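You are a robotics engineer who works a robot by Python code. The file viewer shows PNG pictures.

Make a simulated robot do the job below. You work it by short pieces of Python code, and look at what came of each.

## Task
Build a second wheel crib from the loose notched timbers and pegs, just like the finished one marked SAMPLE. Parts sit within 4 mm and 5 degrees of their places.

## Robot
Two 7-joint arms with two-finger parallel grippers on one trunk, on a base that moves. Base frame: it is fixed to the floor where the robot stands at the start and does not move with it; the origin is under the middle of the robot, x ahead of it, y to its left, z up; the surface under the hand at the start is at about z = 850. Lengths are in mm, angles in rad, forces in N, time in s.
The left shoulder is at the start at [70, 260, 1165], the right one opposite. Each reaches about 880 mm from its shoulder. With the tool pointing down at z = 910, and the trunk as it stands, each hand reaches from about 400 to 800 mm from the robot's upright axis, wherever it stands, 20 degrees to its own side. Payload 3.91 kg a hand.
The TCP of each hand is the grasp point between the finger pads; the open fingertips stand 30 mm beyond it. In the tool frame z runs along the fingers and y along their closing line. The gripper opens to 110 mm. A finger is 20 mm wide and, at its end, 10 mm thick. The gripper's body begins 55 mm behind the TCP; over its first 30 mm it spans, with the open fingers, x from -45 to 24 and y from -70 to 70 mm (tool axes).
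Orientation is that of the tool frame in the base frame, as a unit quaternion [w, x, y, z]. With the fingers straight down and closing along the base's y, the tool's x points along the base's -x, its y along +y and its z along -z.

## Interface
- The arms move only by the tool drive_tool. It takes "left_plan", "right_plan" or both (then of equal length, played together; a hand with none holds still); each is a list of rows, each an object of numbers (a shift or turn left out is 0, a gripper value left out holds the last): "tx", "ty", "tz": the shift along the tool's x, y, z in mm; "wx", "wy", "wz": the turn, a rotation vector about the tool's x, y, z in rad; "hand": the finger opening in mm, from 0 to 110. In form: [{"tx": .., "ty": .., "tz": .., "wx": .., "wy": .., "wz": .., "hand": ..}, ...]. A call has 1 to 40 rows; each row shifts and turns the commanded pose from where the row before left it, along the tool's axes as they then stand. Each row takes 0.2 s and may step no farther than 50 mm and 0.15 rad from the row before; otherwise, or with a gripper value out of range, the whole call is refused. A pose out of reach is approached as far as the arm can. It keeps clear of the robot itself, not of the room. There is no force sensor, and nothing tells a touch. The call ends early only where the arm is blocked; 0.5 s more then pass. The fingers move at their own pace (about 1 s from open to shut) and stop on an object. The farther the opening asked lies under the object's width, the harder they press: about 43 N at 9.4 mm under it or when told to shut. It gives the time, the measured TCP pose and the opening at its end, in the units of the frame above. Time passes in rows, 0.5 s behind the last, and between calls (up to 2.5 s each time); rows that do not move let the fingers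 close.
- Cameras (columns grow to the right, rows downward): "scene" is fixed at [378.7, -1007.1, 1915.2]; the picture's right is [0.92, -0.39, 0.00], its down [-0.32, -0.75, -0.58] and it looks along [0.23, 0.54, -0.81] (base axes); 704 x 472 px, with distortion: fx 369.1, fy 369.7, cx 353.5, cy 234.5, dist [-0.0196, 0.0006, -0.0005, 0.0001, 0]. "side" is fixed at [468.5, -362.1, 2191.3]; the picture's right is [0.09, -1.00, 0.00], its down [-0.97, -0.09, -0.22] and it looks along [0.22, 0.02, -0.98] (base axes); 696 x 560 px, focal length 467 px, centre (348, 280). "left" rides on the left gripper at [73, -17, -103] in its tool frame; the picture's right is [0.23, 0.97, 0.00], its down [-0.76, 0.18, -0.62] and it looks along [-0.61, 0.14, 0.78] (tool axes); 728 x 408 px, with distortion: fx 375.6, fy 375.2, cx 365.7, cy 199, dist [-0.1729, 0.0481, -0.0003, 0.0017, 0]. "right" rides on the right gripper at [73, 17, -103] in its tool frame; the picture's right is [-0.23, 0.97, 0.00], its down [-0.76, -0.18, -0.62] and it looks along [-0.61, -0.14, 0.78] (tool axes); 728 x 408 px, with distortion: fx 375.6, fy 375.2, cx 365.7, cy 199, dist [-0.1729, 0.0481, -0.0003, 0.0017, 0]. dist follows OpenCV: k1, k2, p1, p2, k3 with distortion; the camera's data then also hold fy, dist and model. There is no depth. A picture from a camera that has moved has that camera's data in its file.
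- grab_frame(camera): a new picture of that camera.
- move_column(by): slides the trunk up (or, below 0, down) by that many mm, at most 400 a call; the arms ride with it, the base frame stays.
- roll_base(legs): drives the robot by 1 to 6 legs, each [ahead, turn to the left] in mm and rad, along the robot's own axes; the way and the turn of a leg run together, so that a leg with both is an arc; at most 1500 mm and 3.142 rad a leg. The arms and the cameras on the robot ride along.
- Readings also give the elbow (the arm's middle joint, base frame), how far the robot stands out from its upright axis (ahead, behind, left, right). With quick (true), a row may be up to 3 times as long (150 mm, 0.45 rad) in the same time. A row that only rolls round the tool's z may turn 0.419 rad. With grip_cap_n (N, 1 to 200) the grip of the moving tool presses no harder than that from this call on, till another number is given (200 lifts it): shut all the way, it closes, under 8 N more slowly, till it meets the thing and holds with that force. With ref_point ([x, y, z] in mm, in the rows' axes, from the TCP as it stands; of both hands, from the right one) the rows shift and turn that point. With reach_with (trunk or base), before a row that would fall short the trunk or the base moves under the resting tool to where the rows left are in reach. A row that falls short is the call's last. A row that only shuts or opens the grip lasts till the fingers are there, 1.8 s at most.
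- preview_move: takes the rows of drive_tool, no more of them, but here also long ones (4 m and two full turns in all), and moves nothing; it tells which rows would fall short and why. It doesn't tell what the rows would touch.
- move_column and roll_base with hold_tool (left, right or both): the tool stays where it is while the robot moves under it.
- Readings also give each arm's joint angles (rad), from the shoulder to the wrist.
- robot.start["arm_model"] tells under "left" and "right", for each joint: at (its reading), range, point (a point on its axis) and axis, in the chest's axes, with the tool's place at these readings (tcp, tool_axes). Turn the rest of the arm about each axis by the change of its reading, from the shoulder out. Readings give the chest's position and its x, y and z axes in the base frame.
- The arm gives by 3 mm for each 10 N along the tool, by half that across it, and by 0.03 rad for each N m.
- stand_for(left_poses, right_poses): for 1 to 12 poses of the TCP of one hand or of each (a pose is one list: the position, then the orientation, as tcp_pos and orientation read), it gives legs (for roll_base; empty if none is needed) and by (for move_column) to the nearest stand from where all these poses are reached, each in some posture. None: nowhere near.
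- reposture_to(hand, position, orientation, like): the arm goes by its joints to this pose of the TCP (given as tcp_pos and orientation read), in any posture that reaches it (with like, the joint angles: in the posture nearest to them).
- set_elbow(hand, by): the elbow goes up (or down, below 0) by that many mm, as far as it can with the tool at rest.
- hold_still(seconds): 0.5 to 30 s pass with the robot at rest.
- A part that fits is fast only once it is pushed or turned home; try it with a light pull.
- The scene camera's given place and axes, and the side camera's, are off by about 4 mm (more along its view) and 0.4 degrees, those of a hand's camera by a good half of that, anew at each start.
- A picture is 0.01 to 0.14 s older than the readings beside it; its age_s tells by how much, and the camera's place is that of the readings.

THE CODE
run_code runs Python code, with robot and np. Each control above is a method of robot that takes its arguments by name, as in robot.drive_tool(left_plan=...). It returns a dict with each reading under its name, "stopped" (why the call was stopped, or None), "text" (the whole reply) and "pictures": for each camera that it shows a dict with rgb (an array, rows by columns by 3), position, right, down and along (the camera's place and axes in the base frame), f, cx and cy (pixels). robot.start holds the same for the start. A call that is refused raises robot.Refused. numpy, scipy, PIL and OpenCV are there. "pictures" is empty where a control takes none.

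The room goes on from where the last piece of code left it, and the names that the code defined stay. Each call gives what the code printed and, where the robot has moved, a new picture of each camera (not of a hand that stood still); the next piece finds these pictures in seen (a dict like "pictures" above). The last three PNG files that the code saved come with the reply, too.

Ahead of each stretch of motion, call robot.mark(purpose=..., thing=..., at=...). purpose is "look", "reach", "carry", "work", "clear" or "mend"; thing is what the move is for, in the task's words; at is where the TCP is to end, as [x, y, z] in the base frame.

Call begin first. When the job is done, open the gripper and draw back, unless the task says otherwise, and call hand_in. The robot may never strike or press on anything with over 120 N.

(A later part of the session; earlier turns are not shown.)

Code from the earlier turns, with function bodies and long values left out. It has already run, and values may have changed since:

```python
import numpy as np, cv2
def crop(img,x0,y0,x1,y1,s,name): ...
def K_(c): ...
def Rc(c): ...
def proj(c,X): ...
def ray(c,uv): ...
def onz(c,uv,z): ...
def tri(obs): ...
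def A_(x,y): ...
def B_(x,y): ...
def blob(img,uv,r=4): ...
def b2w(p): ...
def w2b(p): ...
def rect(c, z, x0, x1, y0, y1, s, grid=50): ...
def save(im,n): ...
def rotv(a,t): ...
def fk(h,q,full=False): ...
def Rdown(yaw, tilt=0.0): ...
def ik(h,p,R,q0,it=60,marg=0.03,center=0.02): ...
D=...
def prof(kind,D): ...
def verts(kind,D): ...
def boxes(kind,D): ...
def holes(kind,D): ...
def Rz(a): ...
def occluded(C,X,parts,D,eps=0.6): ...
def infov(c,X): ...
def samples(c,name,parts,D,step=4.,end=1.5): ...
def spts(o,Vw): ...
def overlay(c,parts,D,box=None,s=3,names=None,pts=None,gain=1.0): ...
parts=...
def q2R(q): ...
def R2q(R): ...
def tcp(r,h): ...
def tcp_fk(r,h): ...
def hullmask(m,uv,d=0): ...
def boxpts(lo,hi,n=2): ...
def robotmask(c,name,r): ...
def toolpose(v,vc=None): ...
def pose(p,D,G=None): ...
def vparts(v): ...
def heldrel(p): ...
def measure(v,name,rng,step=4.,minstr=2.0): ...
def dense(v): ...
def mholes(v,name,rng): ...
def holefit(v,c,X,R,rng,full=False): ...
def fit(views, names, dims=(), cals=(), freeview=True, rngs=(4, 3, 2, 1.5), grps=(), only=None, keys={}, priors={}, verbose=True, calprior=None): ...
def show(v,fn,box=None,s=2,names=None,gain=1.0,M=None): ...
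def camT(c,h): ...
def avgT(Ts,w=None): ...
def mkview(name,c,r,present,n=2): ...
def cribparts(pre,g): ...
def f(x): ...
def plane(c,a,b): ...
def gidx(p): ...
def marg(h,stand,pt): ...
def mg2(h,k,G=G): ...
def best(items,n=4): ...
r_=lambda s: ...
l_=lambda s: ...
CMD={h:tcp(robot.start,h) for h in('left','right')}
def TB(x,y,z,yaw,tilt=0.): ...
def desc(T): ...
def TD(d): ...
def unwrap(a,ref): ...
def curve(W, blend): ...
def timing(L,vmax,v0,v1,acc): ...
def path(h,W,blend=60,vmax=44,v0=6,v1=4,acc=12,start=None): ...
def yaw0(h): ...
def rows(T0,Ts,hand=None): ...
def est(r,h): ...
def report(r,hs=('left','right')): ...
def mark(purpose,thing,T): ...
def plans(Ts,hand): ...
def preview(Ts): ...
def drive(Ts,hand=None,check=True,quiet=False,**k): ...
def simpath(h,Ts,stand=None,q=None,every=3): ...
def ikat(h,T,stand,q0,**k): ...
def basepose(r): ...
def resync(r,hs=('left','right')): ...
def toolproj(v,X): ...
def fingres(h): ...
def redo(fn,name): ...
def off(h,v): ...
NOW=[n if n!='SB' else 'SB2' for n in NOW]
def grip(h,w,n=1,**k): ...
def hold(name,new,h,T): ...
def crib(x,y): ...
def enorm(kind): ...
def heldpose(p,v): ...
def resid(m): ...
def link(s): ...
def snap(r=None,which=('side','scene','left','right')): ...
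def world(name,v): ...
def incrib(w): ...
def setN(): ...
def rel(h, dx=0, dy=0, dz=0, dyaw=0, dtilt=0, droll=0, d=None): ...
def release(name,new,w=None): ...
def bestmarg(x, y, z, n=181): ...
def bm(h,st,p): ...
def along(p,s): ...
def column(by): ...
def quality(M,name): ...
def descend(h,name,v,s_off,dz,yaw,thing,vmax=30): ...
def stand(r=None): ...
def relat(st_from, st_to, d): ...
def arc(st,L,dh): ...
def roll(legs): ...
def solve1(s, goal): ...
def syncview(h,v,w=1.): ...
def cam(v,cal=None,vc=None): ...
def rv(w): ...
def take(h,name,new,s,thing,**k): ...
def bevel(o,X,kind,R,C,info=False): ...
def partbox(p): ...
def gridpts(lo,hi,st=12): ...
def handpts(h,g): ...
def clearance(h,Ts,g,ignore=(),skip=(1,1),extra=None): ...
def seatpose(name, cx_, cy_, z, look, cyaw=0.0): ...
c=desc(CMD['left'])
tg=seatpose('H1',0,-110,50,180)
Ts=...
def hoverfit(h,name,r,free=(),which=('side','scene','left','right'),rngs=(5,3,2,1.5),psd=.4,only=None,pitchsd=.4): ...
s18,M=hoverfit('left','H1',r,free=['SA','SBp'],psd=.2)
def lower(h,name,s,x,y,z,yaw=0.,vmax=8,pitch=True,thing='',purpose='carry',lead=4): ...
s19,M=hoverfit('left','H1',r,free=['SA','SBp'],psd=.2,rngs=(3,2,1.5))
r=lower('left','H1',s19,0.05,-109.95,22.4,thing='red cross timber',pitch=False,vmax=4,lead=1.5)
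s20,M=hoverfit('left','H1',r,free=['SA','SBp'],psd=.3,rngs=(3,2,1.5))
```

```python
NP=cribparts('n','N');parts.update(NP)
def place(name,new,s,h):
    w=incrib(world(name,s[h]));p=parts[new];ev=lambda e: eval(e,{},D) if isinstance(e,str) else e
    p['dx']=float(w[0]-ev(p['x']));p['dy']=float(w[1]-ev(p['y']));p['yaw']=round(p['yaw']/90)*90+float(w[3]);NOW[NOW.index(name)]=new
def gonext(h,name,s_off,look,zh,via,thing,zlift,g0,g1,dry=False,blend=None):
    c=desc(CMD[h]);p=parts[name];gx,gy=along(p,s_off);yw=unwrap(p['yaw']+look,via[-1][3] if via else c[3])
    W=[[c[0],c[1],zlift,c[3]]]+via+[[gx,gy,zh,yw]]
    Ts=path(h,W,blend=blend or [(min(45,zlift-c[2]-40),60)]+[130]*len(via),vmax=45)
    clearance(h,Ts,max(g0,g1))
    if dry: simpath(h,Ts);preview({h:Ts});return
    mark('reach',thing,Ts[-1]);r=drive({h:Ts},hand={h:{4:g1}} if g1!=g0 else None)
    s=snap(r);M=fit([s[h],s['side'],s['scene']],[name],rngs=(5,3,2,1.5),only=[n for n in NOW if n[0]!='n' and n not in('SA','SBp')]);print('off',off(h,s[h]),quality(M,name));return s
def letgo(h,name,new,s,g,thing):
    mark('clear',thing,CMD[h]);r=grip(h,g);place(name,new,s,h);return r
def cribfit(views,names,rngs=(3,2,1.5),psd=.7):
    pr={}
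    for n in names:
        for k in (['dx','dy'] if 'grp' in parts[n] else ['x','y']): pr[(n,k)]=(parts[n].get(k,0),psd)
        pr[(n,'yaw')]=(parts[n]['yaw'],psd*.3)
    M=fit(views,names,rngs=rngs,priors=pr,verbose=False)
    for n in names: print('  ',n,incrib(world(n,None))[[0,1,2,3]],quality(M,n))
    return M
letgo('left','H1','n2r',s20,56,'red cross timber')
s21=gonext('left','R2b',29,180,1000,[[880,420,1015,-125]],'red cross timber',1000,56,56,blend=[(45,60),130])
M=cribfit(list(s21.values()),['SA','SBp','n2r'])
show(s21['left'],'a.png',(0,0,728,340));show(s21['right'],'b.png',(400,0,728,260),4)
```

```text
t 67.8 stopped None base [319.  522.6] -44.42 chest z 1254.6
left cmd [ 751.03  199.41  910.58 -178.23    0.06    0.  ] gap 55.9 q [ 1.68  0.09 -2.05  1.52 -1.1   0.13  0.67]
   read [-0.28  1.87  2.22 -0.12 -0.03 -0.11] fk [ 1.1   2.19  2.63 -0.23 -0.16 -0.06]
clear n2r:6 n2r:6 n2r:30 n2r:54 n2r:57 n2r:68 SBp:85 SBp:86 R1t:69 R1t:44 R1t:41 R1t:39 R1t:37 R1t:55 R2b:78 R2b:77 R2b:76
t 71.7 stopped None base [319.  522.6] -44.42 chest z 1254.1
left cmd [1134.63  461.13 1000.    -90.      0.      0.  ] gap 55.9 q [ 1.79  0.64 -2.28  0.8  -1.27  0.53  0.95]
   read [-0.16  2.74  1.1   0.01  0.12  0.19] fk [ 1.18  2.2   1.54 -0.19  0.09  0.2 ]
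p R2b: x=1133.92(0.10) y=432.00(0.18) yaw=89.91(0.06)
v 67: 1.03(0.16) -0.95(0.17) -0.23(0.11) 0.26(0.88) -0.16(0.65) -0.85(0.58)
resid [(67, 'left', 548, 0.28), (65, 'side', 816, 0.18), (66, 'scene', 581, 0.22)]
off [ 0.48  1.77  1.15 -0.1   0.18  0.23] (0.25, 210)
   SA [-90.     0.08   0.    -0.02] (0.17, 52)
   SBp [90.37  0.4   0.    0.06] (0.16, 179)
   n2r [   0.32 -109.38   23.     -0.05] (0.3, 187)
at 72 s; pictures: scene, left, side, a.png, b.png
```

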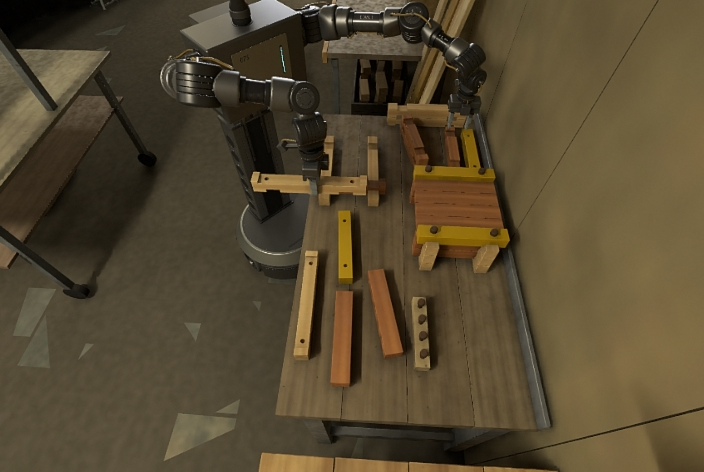

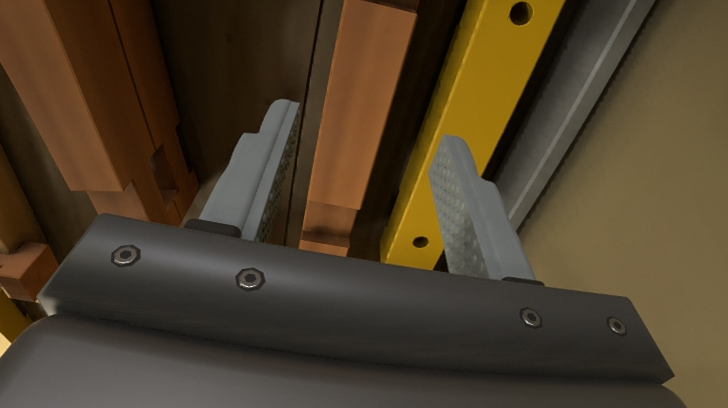

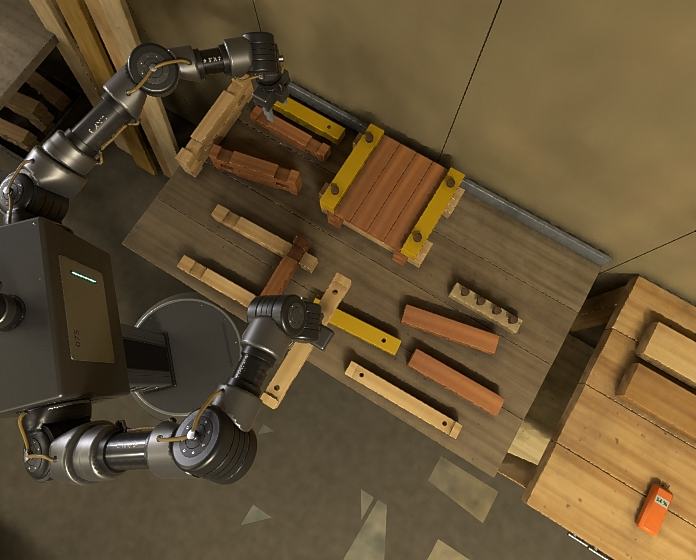

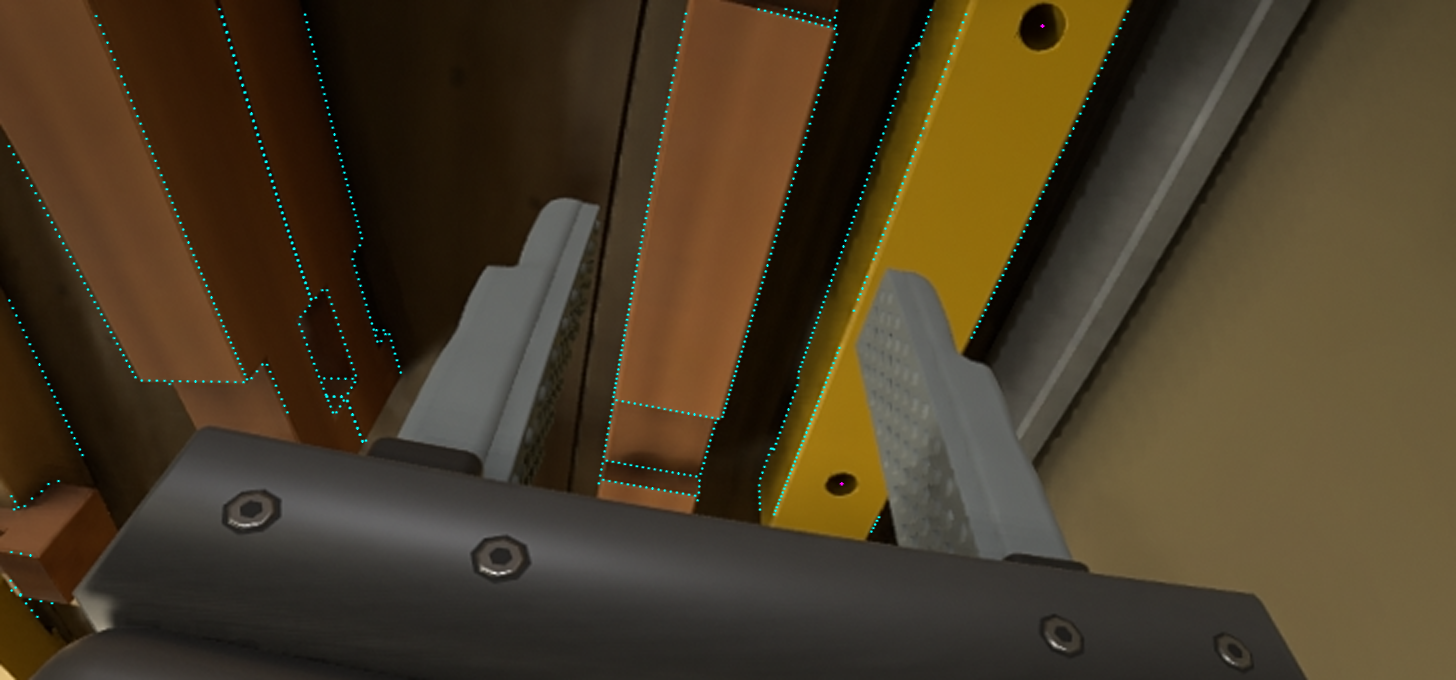

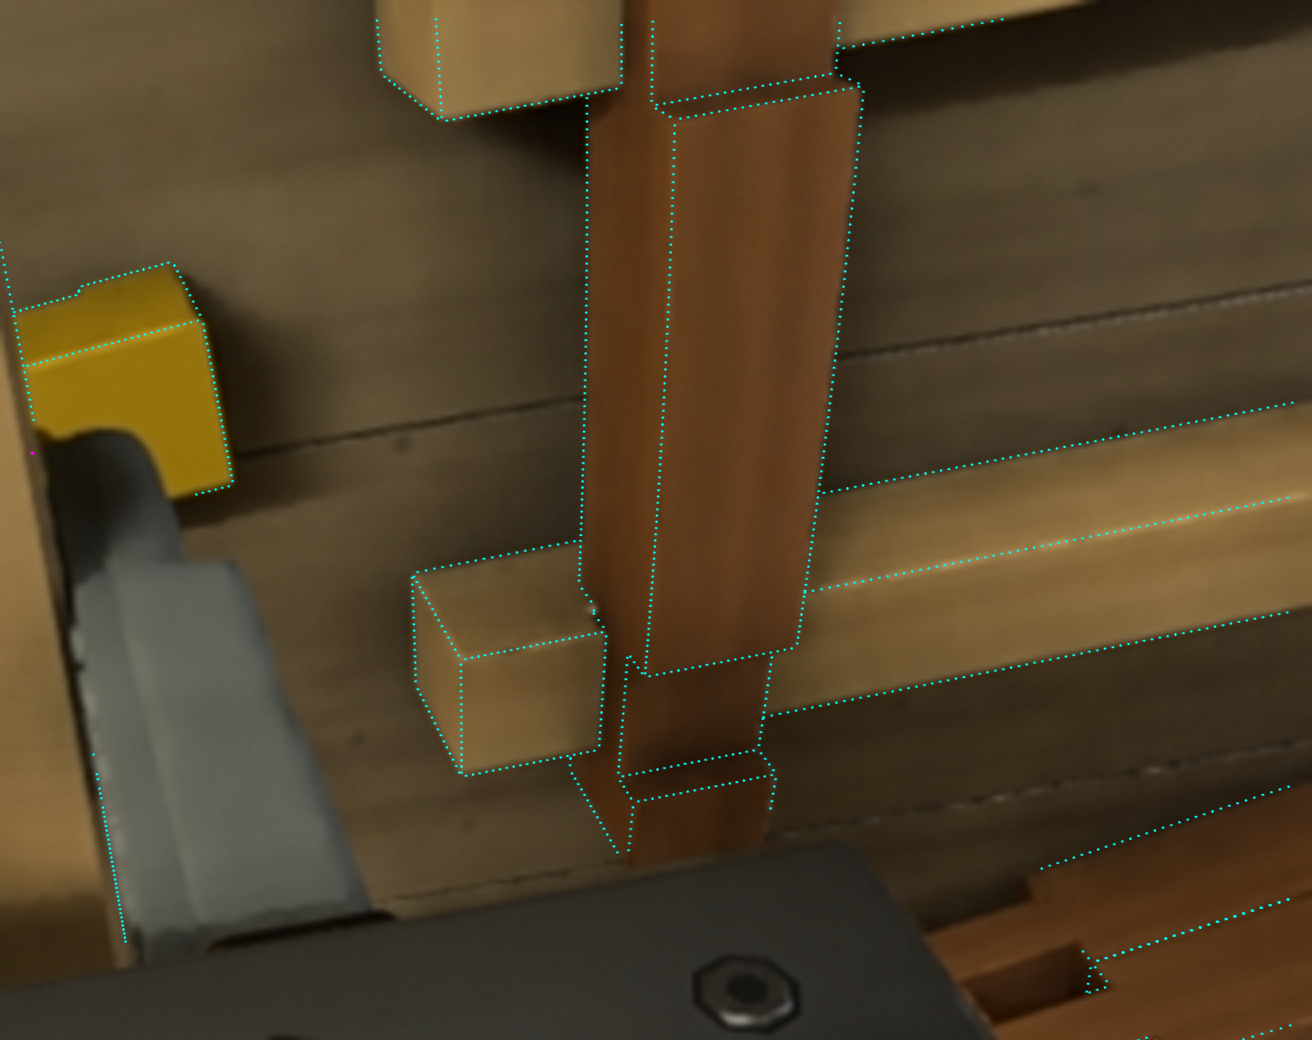

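```python
s22,ok=descend('left','R2b',s21['left'],29,40,parts['R2b']['yaw']+180,'red cross timber')
if ok:
    s23=take('left','R2b','H2',s22,'red cross timber')
    mark('carry','red cross timber',(CMD['left'][0]+[0,0,125],None))
    r=column(125)
    c=desc(CMD['left']);tg=seatpose('H2',0,110,52,180);tg[3]=unwrap(tg[3],c[3]);tg[:3]-=[0.3,1.5,1.5];print(c,tg)
    Ts=path('left',[[870,440,1010,-135],[tg[0],tg[1],985,tg[3]],tg],blend=[100,(60,35)],vmax=42,v1=3)
    clearance('left',Ts,40);simpath('left',Ts);preview({'left':Ts})
```

```text
t 73.8 stopped None base [319.  522.6] -44.42 chest z 1254.1
left cmd [1133.45  459.2   887.35  -89.97   -0.12   -0.17] gap 55.9 q [ 1.55  0.61 -2.22  0.7  -1.09  0.47  0.99]
   read [ 0.81  1.22  2.55 -0.18 -0.06 -0.12] fk [ 1.64  1.39  2.34 -0.15 -0.24 -0.17]
p R2b: x=1133.42(0.13) y=432.04(0.10) yaw=90.04(0.08)
v 69: 0.09(0.11) 0.13(0.10) -0.47(0.08) -0.72(1.07) 3.83(0.92) 0.68(0.96)
resid [(69, 'left', 304, 0.26), (70, 'side', 845, 0.17), (71, 'scene', 592, 0.23)]
moved -0.51 0.05 along 28.0 lateral 0.02 dz 1.24 dyaw -0.11 quality (0.21, 181) off [-0.08  0.84  2.39 -0.1  -0.22 -0.01]
t 74.9 stopped None base [319.  522.6] -44.42 chest z 1254.1
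left cmd [1133.45  459.2   887.35  -89.97   -0.12   -0.17] gap 39.7 q [ 1.55  0.6  -2.22  0.69 -1.09  0.48  0.98]
   read [ 0.4   1.36  2.55 -0.12 -0.26 -0.  ] fk [ 1.3   1.46  1.96 -0.18 -0.22  0.04]
held {'kind': 'red', 'hand': 'left', 'x': 27.75230979402066, 'y': 0.0, 'z': -41.40660494861214, 'yaw': 0.0, 'pitch': 0.3401638365106548, 'roll': 0.0} was y -0.05 yaw 0.11
p H2: x=27.61(0.07) y=0.15(0.05) yaw=-0.02(0.06) z=-41.10(0.15)
v 72: -0.41(0.13) 0.27(0.14) 0.70(0.09) -0.70(1.20) 2.17(1.10) 0.19(1.18)
resid [(72, 'left', 258, 0.39)]
(0.17, 115)
t 77.0 stopped None base [319.  522.6] -44.42 chest z 1378.9
left cmd [1133.45  459.2  1012.35  -89.97   -0.12   -0.17] gap 39.7 q [ 1.54  0.6  -2.2   0.68 -1.11  0.47  0.97]
   read [-0.24 -0.29 -0.15 -0.18  0.1  -0.09] fk [-0.66  1.11  0.64 -0.12  0.02  0.07]
right cmd [ 631.     17.57 1233.61    0.78    0.      0.  ] gap 39.8 q [ 2.08  0.23 -2.07  1.52 -1.22  0.51  2.04]
   read [ 2.51  0.91 -0.31  0.03  0.11  0.02] fk [0.84 0.4  0.47 0.02 0.15 0.06]
[1133.45  459.2  1012.35  -89.97   -0.12   -0.17] [ 742.77  418.76  940.1  -178.27   -0.34    0.  ]
clear Lt:60 R1t:57 R1t:31 R1t:31 R1t:31 R1t:30 R1t:29 R1t:28 R1t:25 R1t:28 R1t:42 SA:56 SA:50 SA:32 SA:13 SA:5
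0 [ 1.53  0.64 -2.06  0.75 -1.17  0.34  0.92] 0.0 [1122.35  458.39 1012.25  -91.86]
3 [ 1.53  0.83 -1.9   1.36 -1.21  0.04  1.  ] 0.0 [1028.08  451.52 1011.41 -107.98]
6 [ 1.54  0.85 -1.92  1.84 -1.21 -0.11  1.06] 0.0 [ 910.81  442.46 1009.34 -128.95]
9 [ 1.53  0.74 -1.97  2.08 -1.2  -0.23  1.01] 0.0 [ 824.    432.28 1000.87 -150.72]
12 [ 1.49  0.6  -2.02  2.18 -1.19 -0.33  0.87] 0.0 [ 760.25  421.68  986.03 -172.32]
15 [ 1.36  0.56 -2.    2.1  -1.17 -0.42  0.73] 0.0 [ 742.77  418.76  940.1  -178.27]
every row is in reach
at 77 s; pictures: scene, right, left, side
```

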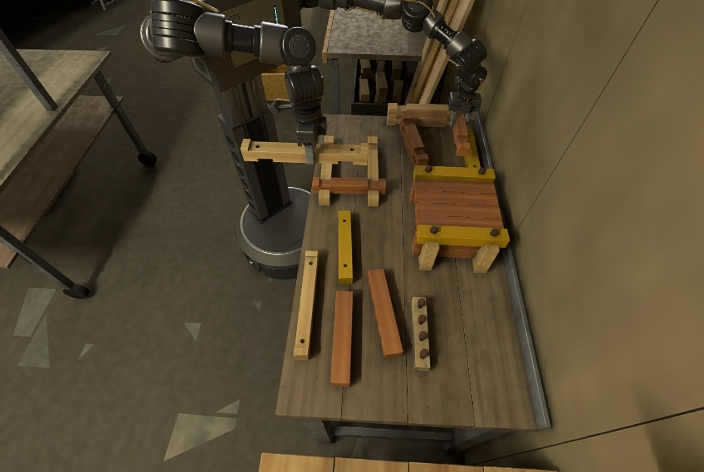

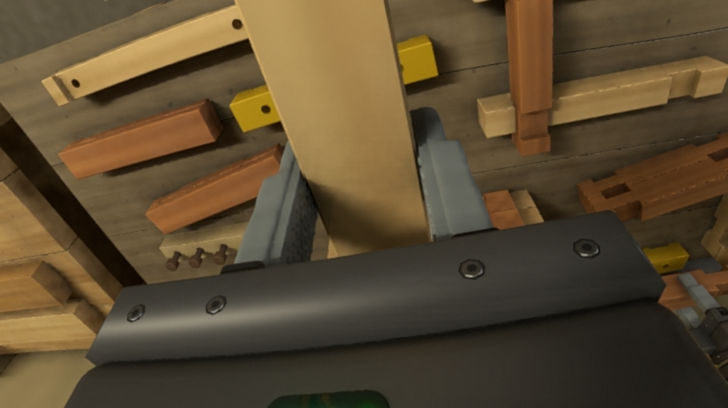

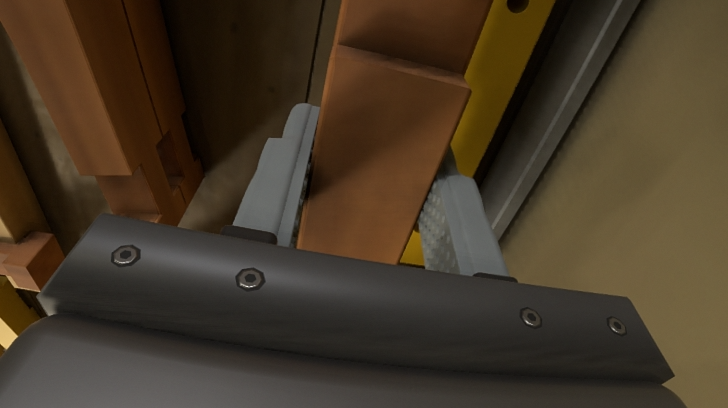

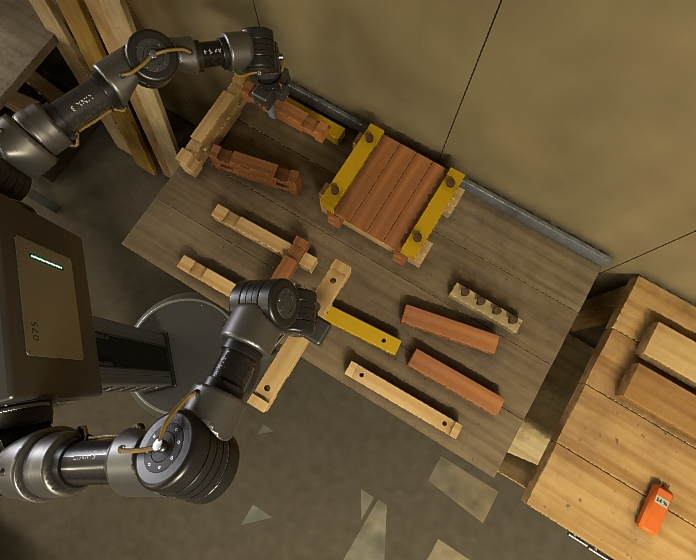

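```python
parts['H2']['pitch']=0.2
tg=seatpose('H2',0.1,110.2,53,180);tg[3]=unwrap(tg[3],c[3]);tg[:3]-=[0.,1.,1.]
Ts=path('left',[[870,440,1012,-135],[tg[0],tg[1],990,tg[3]],tg],blend=[100,(60,35)],vmax=42,v1=3)
mark('carry','red cross timber',Ts[-1])
r=drive({'left':Ts})
s24,M=hoverfit('left','H2',r,free=['SA','SBp'],psd=.25)
show(s24['left'],'a.png',(0,0,728,340))
```

```text
t 80.6 stopped None base [319.  522.6] -44.42 chest z 1378.4
left cmd [ 743.16  419.46  941.6  -178.27   -0.2     0.  ] gap 39.7 q [ 1.44  0.53 -2.12  2.12 -1.08 -0.41  0.76]
   read [ 1.25  1.02  1.    0.14  0.09 -0.02] fk [0.02 1.96 1.84 0.06 0.17 0.05]
p H2: x=27.87(0.07) y=0.16(0.04) z=-40.69(0.17) yaw=0.01(0.04) pitch=0.50(0.15)
p SA: x=628.82(0.18) y=306.76(0.22) yaw=91.70(0.06)
p SBp: x=808.95(0.11) y=312.29(0.14) yaw=91.76(0.04)
v 75: -0.35(0.16) 0.75(0.16) 0.19(0.20) 0.23(1.07) -1.04(1.01) 0.64(0.71)
v 76: 0.18(0.14) 0.75(0.17) -0.06(0.13) -0.64(0.38) 0.43(0.35) -0.86(0.20)
resid [(73, 'side', 859, 0.17), (74, 'scene', 666, 0.22), (75, 'left', 284, 0.13), (76, 'right', 851, 0.21)]
held in crib [ -0.02 110.96  53.5    0.21   0.48  -0.03] (0.26, 221) off [-0.23  1.84  1.31  0.17  0.18  0.03]
   SA [-89.97   0.12  -0.01] (0.07, 46)
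   SBp [90.24  0.27  0.06] (0.11, 213)
at 81 s; pictures: scene, left, side, a.png
```

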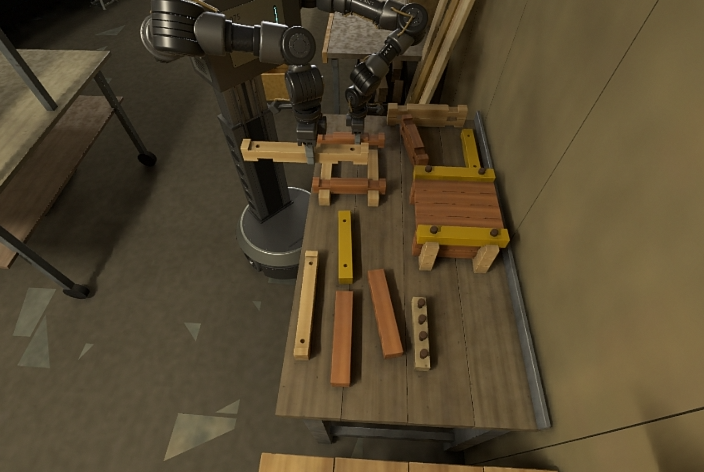

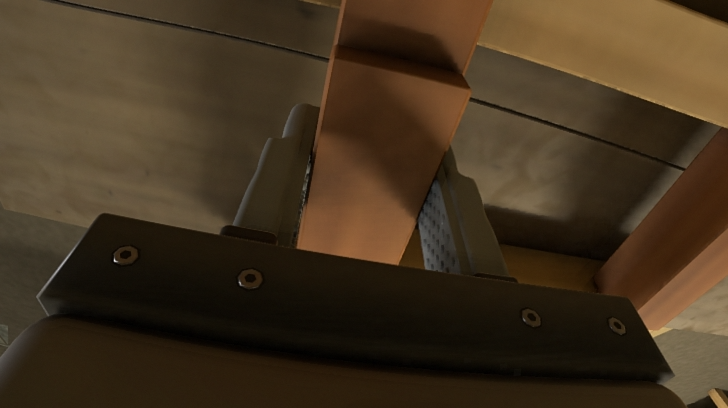

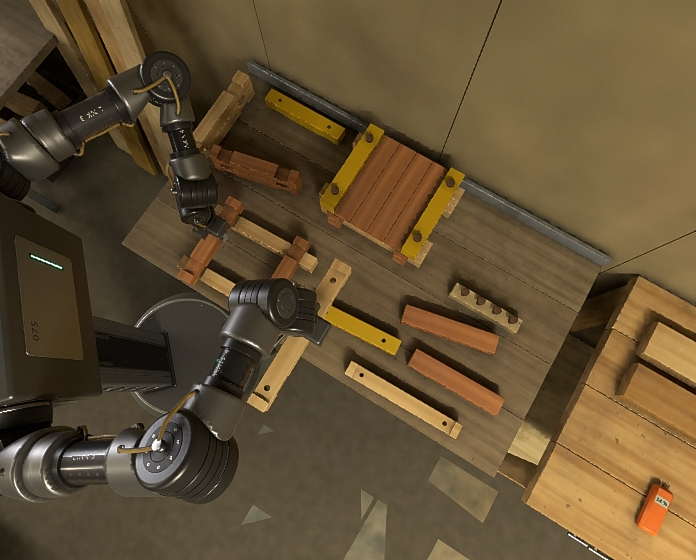

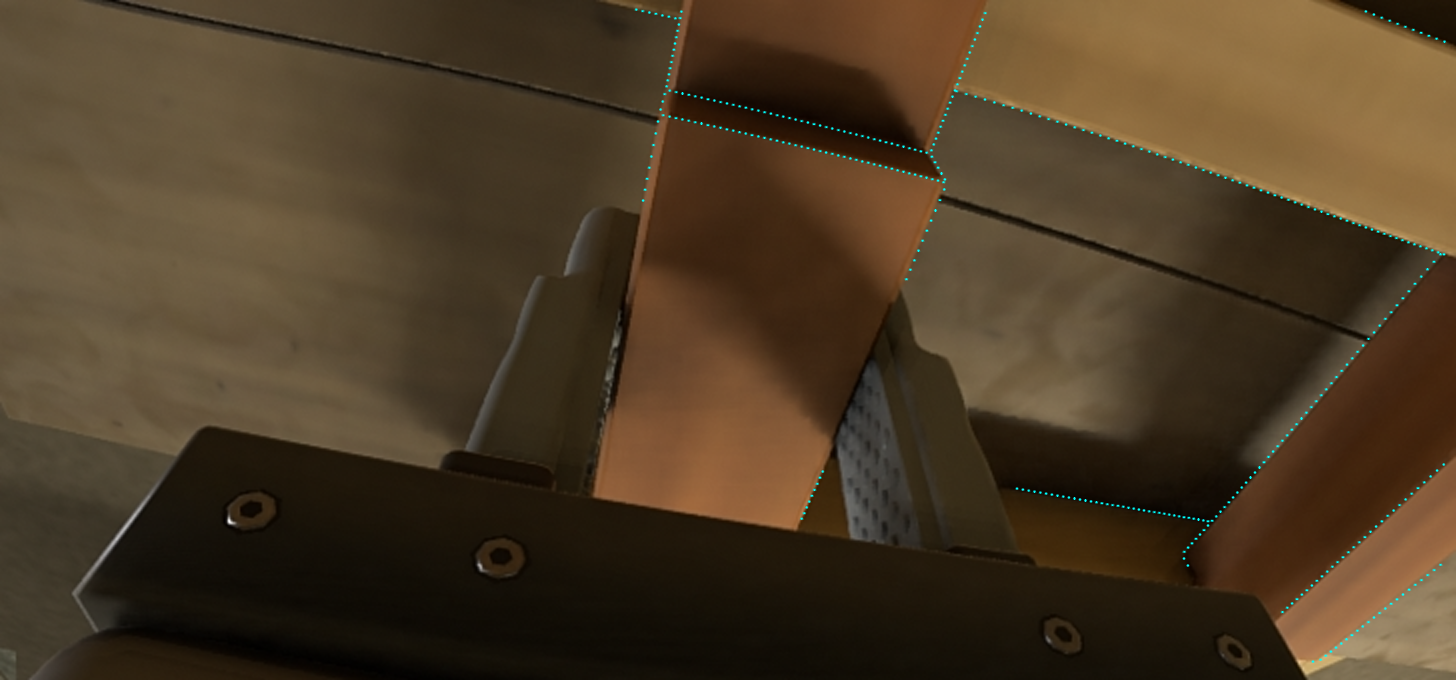

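```python
def lower(h,name,s,x,y,z,yaw=0.,vmax=5,kp=.6,thing='',purpose='carry',lead=4,k=.7):
    w=incrib(world(name,s[h]));dz=z-w[2]
    g=lambda e: e*k if abs(e)<1.2 else e-np.sign(e)*1.2*(1-k)
    a=rel(h,g(x-w[0]),g(y-w[1]),max(dz,-lead),yaw-w[3],-w[4]*kp);b=a.copy();b[2]=desc(CMD[h])[2]+dz
    n=int(np.ceil(abs(b[2]-a[2])/vmax))
    Ts=[TD(a)]+[TD(a+(b-a)*t) for t in np.linspace(0,1,n+1)[1:]]
    mark(purpose,thing,Ts[-1]);return drive({h:Ts})
def seat(h,name,s,x,y,z0,yaw,thing,free=(),mid=14,over=.7,**k):
    r=lower(h,name,s,x,y,z0+mid,yaw,thing=thing)
    s,M=hoverfit(h,name,r,free=free,psd=.15,rngs=(3,2,1.5),**k);w=incrib(world(name,s[h]))
    if abs(w[2]-z0-mid)>1.5 or max(abs(w[0]-x),abs(w[1]-y))>1.3: print('NOT FREE');return s,False
    r=lower(h,name,s,x,y,z0-over,yaw,vmax=4,lead=1.5,thing=thing,k=.5,kp=.3)
    s,M=hoverfit(h,name,r,free=free,psd=.25,rngs=(3,2,1.5),**k);w=incrib(world(name,s[h]))
    ok=abs(w[2]-z0)<1.0 and abs(w[4])<.7;print('seated',ok);return s,ok
s25,ok=seat('left','H2',s24,0.1,110.2,23,0.04,'red cross timber',free=['SA','SBp'])
show(s25['left'],'a.png',(0,0,728,340));show(s25['right'],'b.png',(440,0,728,160),5)
```

```text
t 81.8 stopped None base [319.  522.6] -44.42 chest z 1378.4
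left cmd [ 743.26  418.93  925.1  -178.44   -0.49    0.  ] gap 39.7 q [ 1.4   0.53 -2.12  2.07 -1.05 -0.42  0.71]
   read [-0.83  0.14  0.7   0.31  0.01  0.02] fk [-0.1   1.39  1.61  0.38 -0.05 -0.01]
p H2: x=27.89(0.07) y=0.15(0.04) z=-40.45(0.16) yaw=0.01(0.04) pitch=0.24(0.14)
p SA: x=628.84(0.13) y=306.76(0.15) yaw=91.71(0.04)
p SBp: x=808.93(0.10) y=312.28(0.11) yaw=91.77(0.03)
v 79: 0.69(0.14) -0.05(0.17) -0.11(0.19) 0.54(1.07) -0.17(0.97) 0.17(0.66)
v 80: 0.01(0.14) 0.69(0.16) -0.08(0.13) -0.48(0.38) 0.30(0.35) -0.79(0.20)
resid [(77, 'side', 848, 0.17), (78, 'scene', 651, 0.22), (79, 'left', 261, 0.12), (80, 'right', 841, 0.22)]
held in crib [ -0.46 109.77  37.27   0.2   -0.15  -0.07] (0.25, 195) off [-0.26  1.13  1.03  0.34  0.09  0.07]
   SA [-89.95   0.12   0.  ] (0.07, 49)
   SBp [90.22  0.26  0.06] (0.1, 209)
t 83.1 stopped None base [319.  522.6] -44.42 chest z 1378.5
left cmd [ 743.53  419.16  910.14 -178.59   -0.44    0.  ] gap 39.7 q [ 1.37  0.52 -2.13  2.03 -1.03 -0.43  0.67]
   read [ 1.26 -0.15  1.86  0.11  0.17  0.18] fk [0.6  0.94 2.81 0.09 0.12 0.05]
p H2: x=27.82(0.07) y=0.14(0.04) z=-40.32(0.16) yaw=0.02(0.04) pitch=0.35(0.15)
p SA: x=628.96(0.17) y=306.78(0.23) yaw=91.72(0.06)
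p SBp: x=809.02(0.12) y=312.13(0.14) yaw=91.74(0.04)
v 83: 0.48(0.15) 0.71(0.17) -0.04(0.18) 0.80(1.09) -0.52(0.96) 0.45(0.73)
v 84: 0.19(0.14) 0.61(0.16) 0.11(0.13) -0.29(0.38) 0.55(0.36) -0.62(0.20)
resid [(81, 'side', 847, 0.17), (82, 'scene', 655, 0.22), (83, 'left', 259, 0.13), (84, 'right', 832, 0.22)]
held in crib [  0.46 109.32  23.16  -0.15   0.06  -0.2 ] (0.2, 195) off [0.19 0.22 1.87 0.14 0.14 0.2 ]
   SA [-89.83   0.13   0.01] (0.08, 47)
   SBp [90.32  0.11  0.03] (0.1, 212)
seated True
at 83 s; pictures: scene, left, side, a.png, b.png
```

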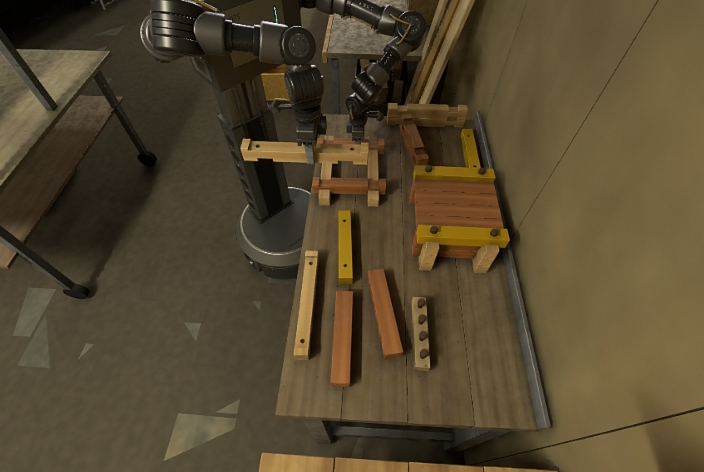

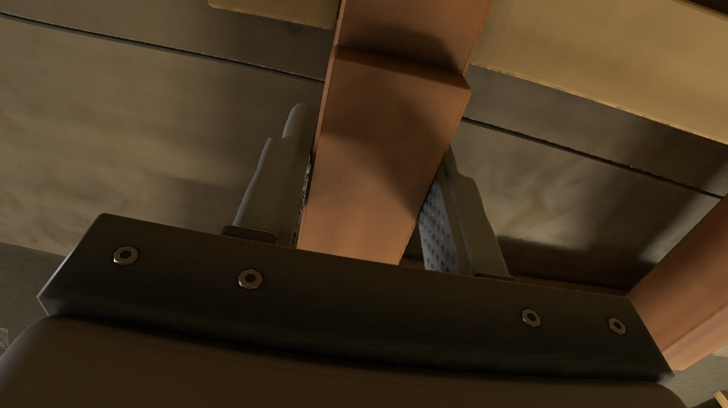

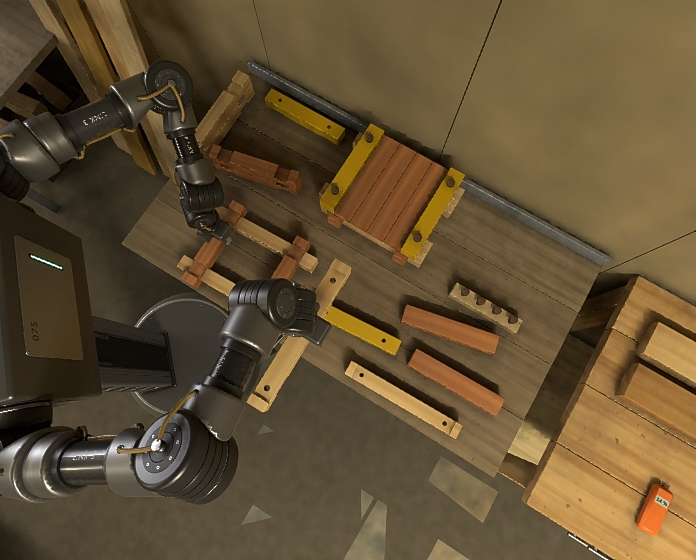

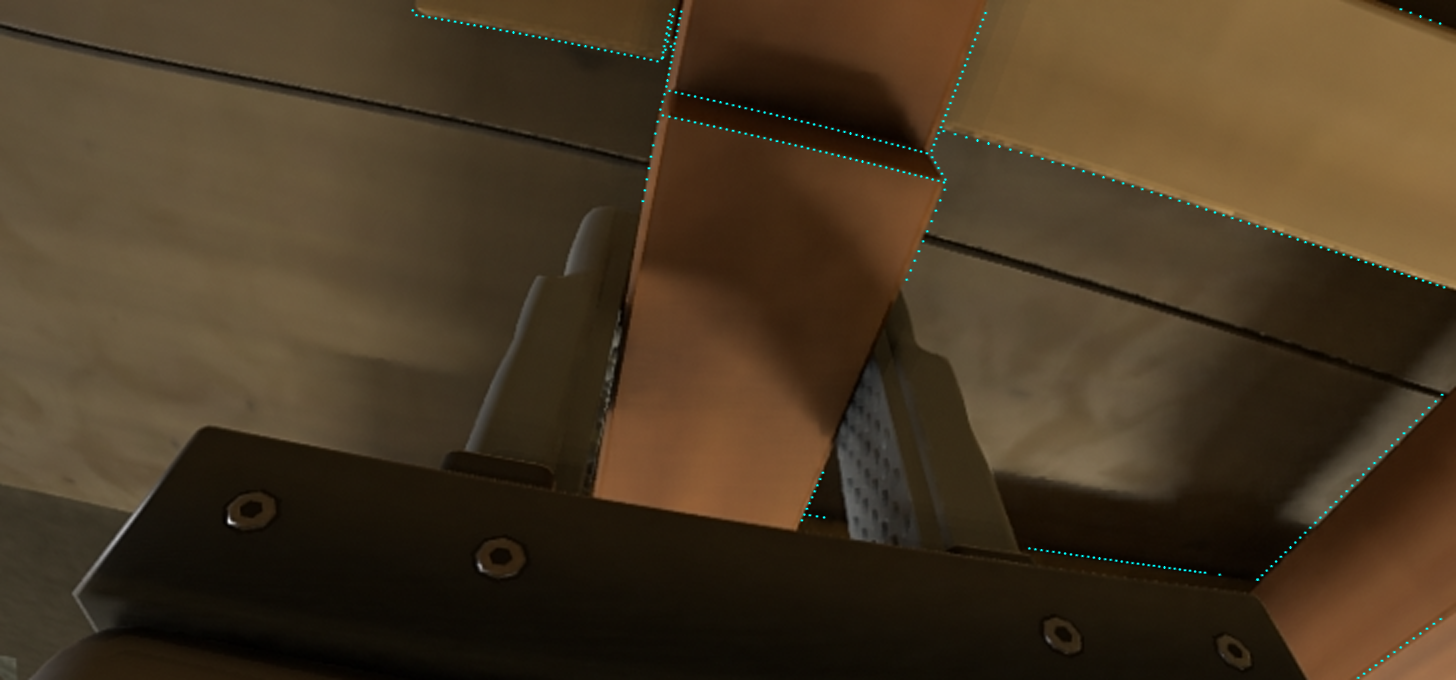

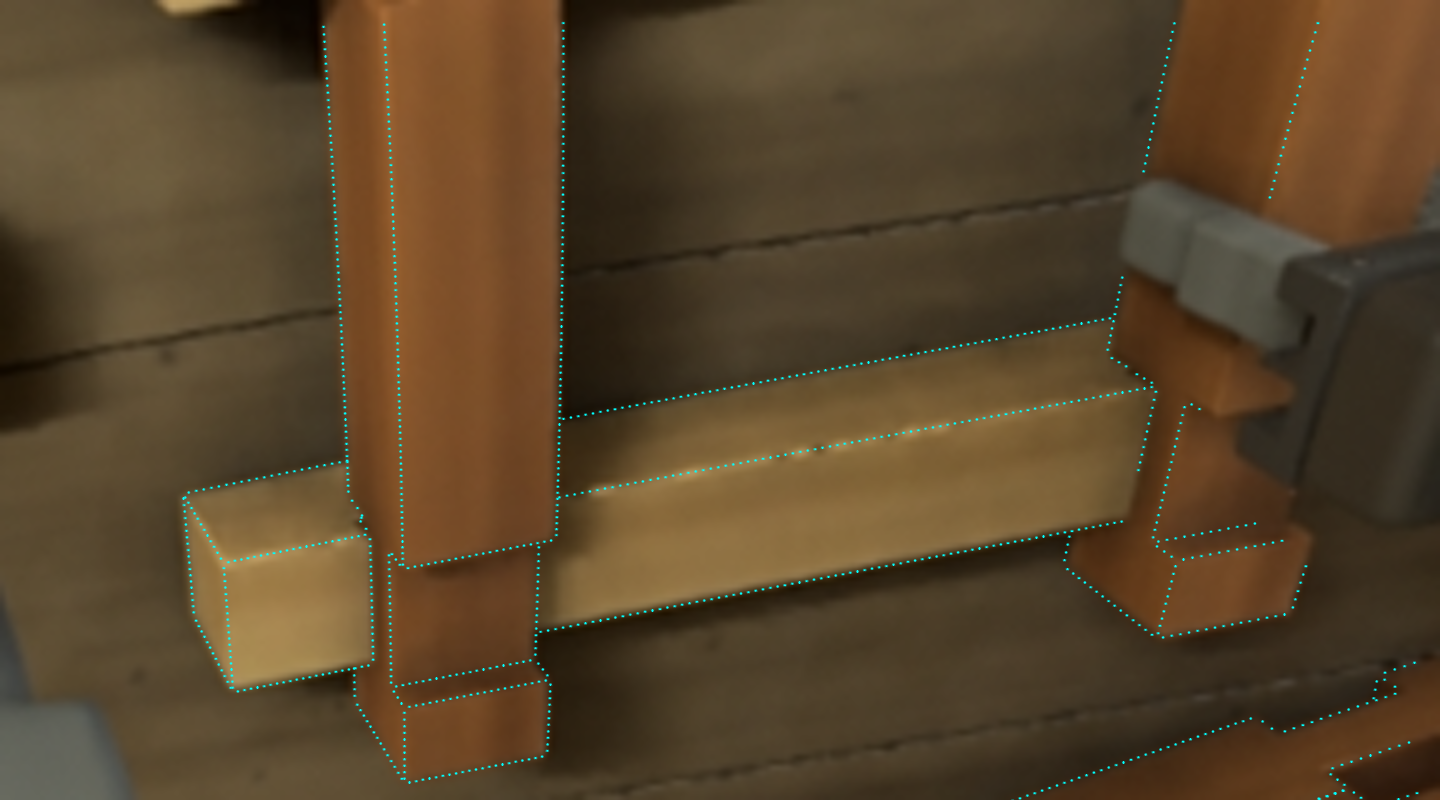

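```python
def letgo(h,name,new,s,g,thing,nudge=None):
    mark('clear',thing,CMD[h])
    if nudge is not None:
        T=TD(rel(h,*nudge));pl=rows(CMD[h],[T])+[{},{'hand':float(g)}];r=robot.drive_tool(**{h+'_plan':pl});CMD[h]=T;report(r,[h])
    else: r=grip(h,g)
    place(name,new,s,h);return r
letgo('left','H2','n2l',s25,56,'red cross timber',nudge=(-.2,.7,.4));parts['n2l']['dy']+=.6
s26=gonext('left','Lt',48,180,1040,[],'light timber',1020,56,56,blend=[(60,90)])
M=cribfit(list(s26.values()),['SA','SBp','n2r','n2l'])
show(s26['left'],'a.png',(0,0,728,340))
```

```text
t 84.0 stopped None base [319.  522.6] -44.42 chest z 1378.5
left cmd [ 743.31  419.85  910.54 -178.59   -0.44    0.  ] gap 55.9 q [ 1.36  0.52 -2.13  2.03 -1.03 -0.44  0.67]
   read [ 0.29  0.46  1.66  0.11 -0.03  0.01] fk [-0.18  0.35  2.08  0.11  0.16 -0.02]
clear n2l:7 n2l:7 n2l:34 n2l:65 n2l:76 n2l:79 R1t:70 R1t:61 R1t:63 Lt:66 Lt:68 Lt:69 Lt:71 Lt:71
t 87.3 stopped None base [319.  522.6] -44.42 chest z 1381.8
left cmd [1083.67  636.26 1040.   -179.02    0.      0.  ] gap 55.9 q [ 1.72  1.18 -2.13  1.35 -1.17  0.14 -0.59]
   read [ 0.59  1.72  0.3  -0.05  0.14 -0.09] fk [ 0.89  1.19  0.43  0.05  0.14 -0.17]
p Lt: x=1036.30(0.15) y=635.49(0.09) yaw=0.95(0.05)
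v 87: 1.08(0.13) 0.18(0.14) -0.41(0.14) -1.13(0.56) -0.34(0.53) 1.02(0.44)
resid [(87, 'left', 499, 0.14), (85, 'side', 789, 0.18), (86, 'scene', 588, 0.26)]
off [ 0.85  1.69  0.04  0.04  0.24 -0.15] (0.13, 234)
   SA [-89.71   0.14   0.     0.03] (0.06, 18)
   SBp [90.17 -0.14  0.    0.05] (0.15, 147)
   n2r [   0.29 -109.9    23.     -0.01] (0.17, 153)
   n2l [  0.15 109.59  23.    -0.09] (0.19, 132)
at 87 s; pictures: scene, left, side, a.png
```

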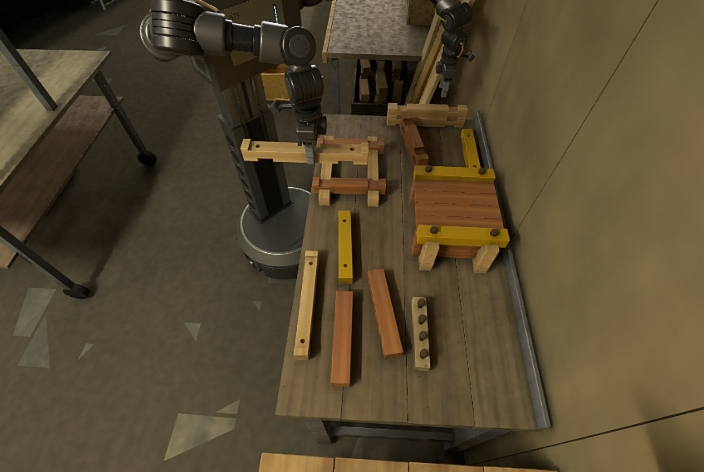

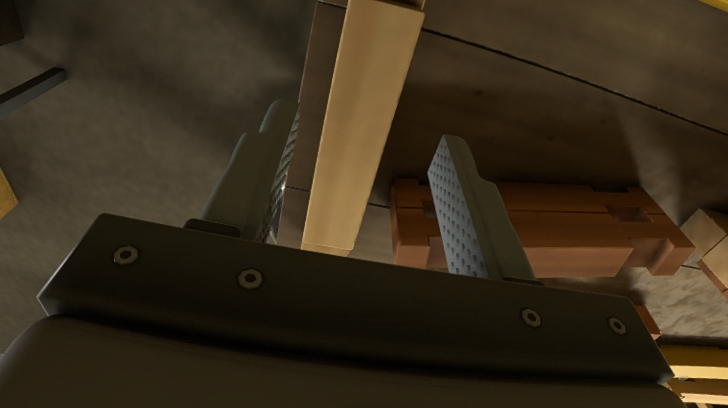

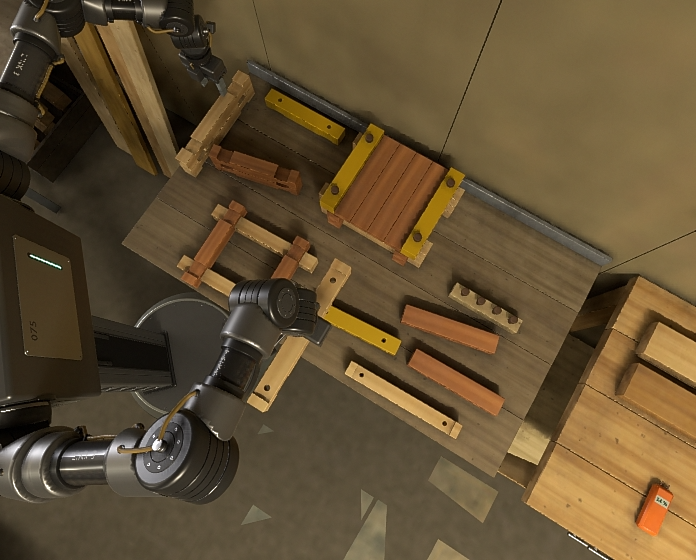

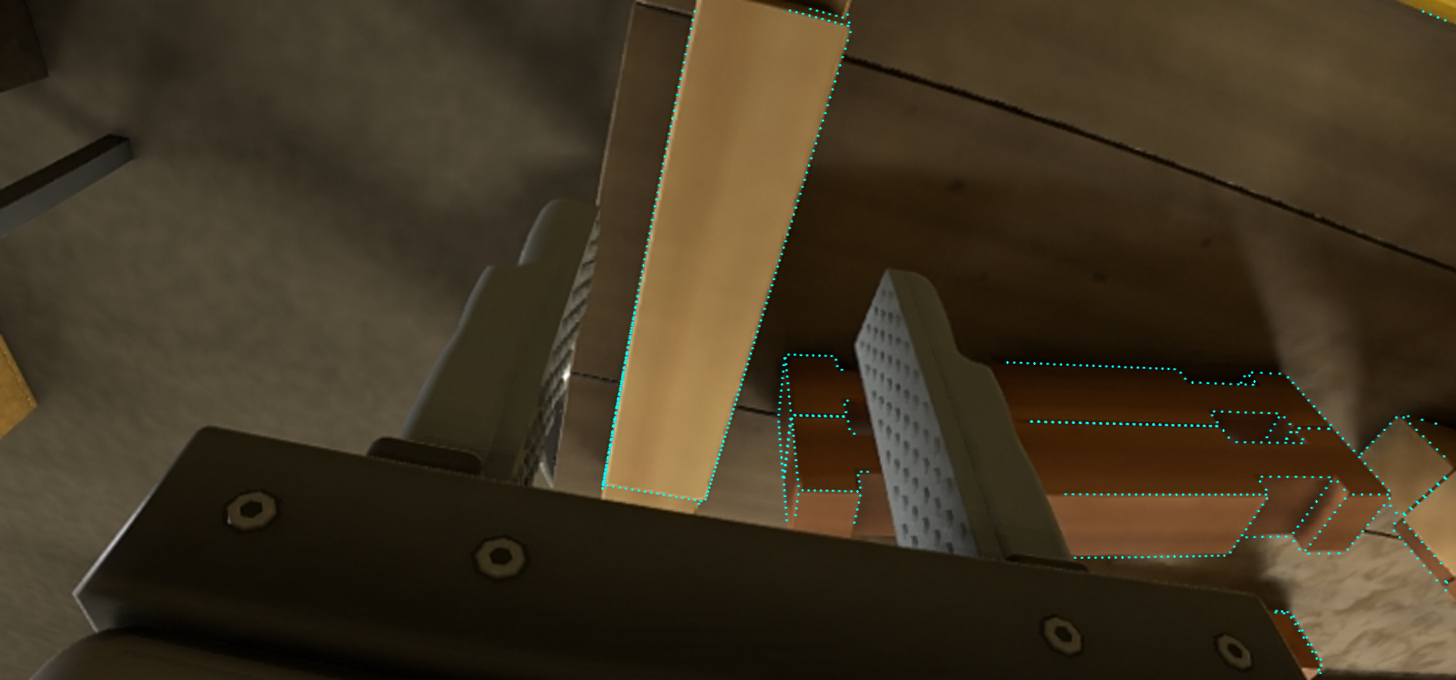

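```python
s27,ok=descend('left','Lt',s26['left'],46,40,parts['Lt']['yaw']+180,'light timber')
if ok:
    s28=take('left','Lt','H3',s27,'light timber')
    c=desc(CMD['left']);tg=seatpose('H3',90.2,-0.1,78,90);tg[3]=unwrap(tg[3],c[3]-90);tg[:3]-=[0.,1.,1.];print(c,tg)
    Ts=path('left',[[c[0],c[1],1020,c[3]],[880,470,1025,-235],[tg[0],tg[1],1015,tg[3]],tg],blend=[(45,60),130,(70,35)],vmax=42,v1=3)
    clearance('left',Ts,40);simpath('left',Ts);preview({'left':Ts})
```

```text
t 88.9 stopped None base [319.  522.6] -44.42 chest z 1381.8
left cmd [1081.46  634.56  933.49 -179.1    -0.17    0.11] gap 55.9 q [ 1.42  1.07 -2.12  1.19 -0.91  0.16 -0.58]
   read [-0.43  2.28  0.61  0.03  0.17 -0.11] fk [ 0.1   2.72 -0.67  0.13  0.16  0.05]
p Lt: x=1037.29(0.23) y=635.41(0.20) yaw=1.07(0.07)
v 89: 1.05(0.24) 0.09(0.21) -1.32(0.15) -0.02(0.84) -2.34(0.83) 3.43(0.76)
resid [(89, 'left', 231, 0.24), (90, 'side', 873, 0.16), (91, 'scene', 655, 0.23)]
moved 0.99 -0.08 along 44.13 lateral 0.24 dz -0.47 dyaw 0.08 quality (0.23, 191) off [-0.05  1.91 -0.46  0.25  0.29 -0.04]
t 90.0 stopped None base [319.  522.6] -44.42 chest z 1381.7
left cmd [1081.46  634.56  933.49 -179.1    -0.17    0.11] gap 39.7 q [ 1.42  1.07 -2.12  1.19 -0.91  0.16 -0.58]
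   read [-0.07  2.01  0.31  0.03  0.28 -0.09] fk [ 0.32  0.78 -0.64  0.02  0.17 -0.08]
held {'kind': 'light', 'hand': 'left', 'x': 44.21468411408918, 'y': 0.0, 'z': -39.44149109523649, 'yaw': 0.0, 'pitch': -0.12042456859312442, 'roll': 0.0} was y 0.23 yaw -0.08
p H3: x=44.91(0.07) y=0.20(0.05) yaw=-0.03(0.06) z=-39.19(0.12)
v 92: 0.85(0.40) 0.13(0.37) -1.52(0.32) 0.05(0.95) -1.38(1.15) 3.88(0.94)
resid [(92, 'left', 218, 0.4)]
(0.48, 110)
[1081.46  634.56  933.49 -179.1    -0.17    0.11] [ 810.45  266.04  964.69 -268.26    0.12   -0.  ]
clear Lb:11 R1t:32 R1t:38 R1t:47 R1t:44 R1t:44 R1t:44 R1t:45 R1t:45 R1t:45 R1t:46 n2l:65 n2l:64 n2r:61 n2r:54 n2r:36 n2r:17 n2l:8
0 [ 1.36  1.1  -1.94  1.2  -1.02  0.11 -0.64] 0.0 [1081.46  634.56  944.82 -179.1 ]
3 [ 1.48  1.19 -1.8   1.46 -1.26  0.   -0.65] 0.0 [1053.07  611.37 1019.64  173.03]
6 [ 1.52  1.13 -1.85  1.78 -1.26 -0.09 -0.66] 0.0 [ 973.66  546.51 1022.68  150.99]
9 [ 1.56  0.93 -1.92  1.96 -1.24 -0.14 -0.68] 0.0 [ 899.28  471.05 1023.35  128.96]
12 [ 1.59  0.6  -1.97  1.87 -1.19 -0.1  -0.8 ] 0.0 [ 844.4   365.59 1019.88  107.98]
15 [ 1.53  0.32 -1.98  1.59 -1.15 -0.04 -1.07] 0.0 [811.3  268.52 992.29  92.15]
17 [ 1.46  0.31 -1.96  1.52 -1.15 -0.08 -1.12] 0.0 [810.45 266.04 964.69  91.74]
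every row is in reach
at 90 s; pictures: scene, left, side
```

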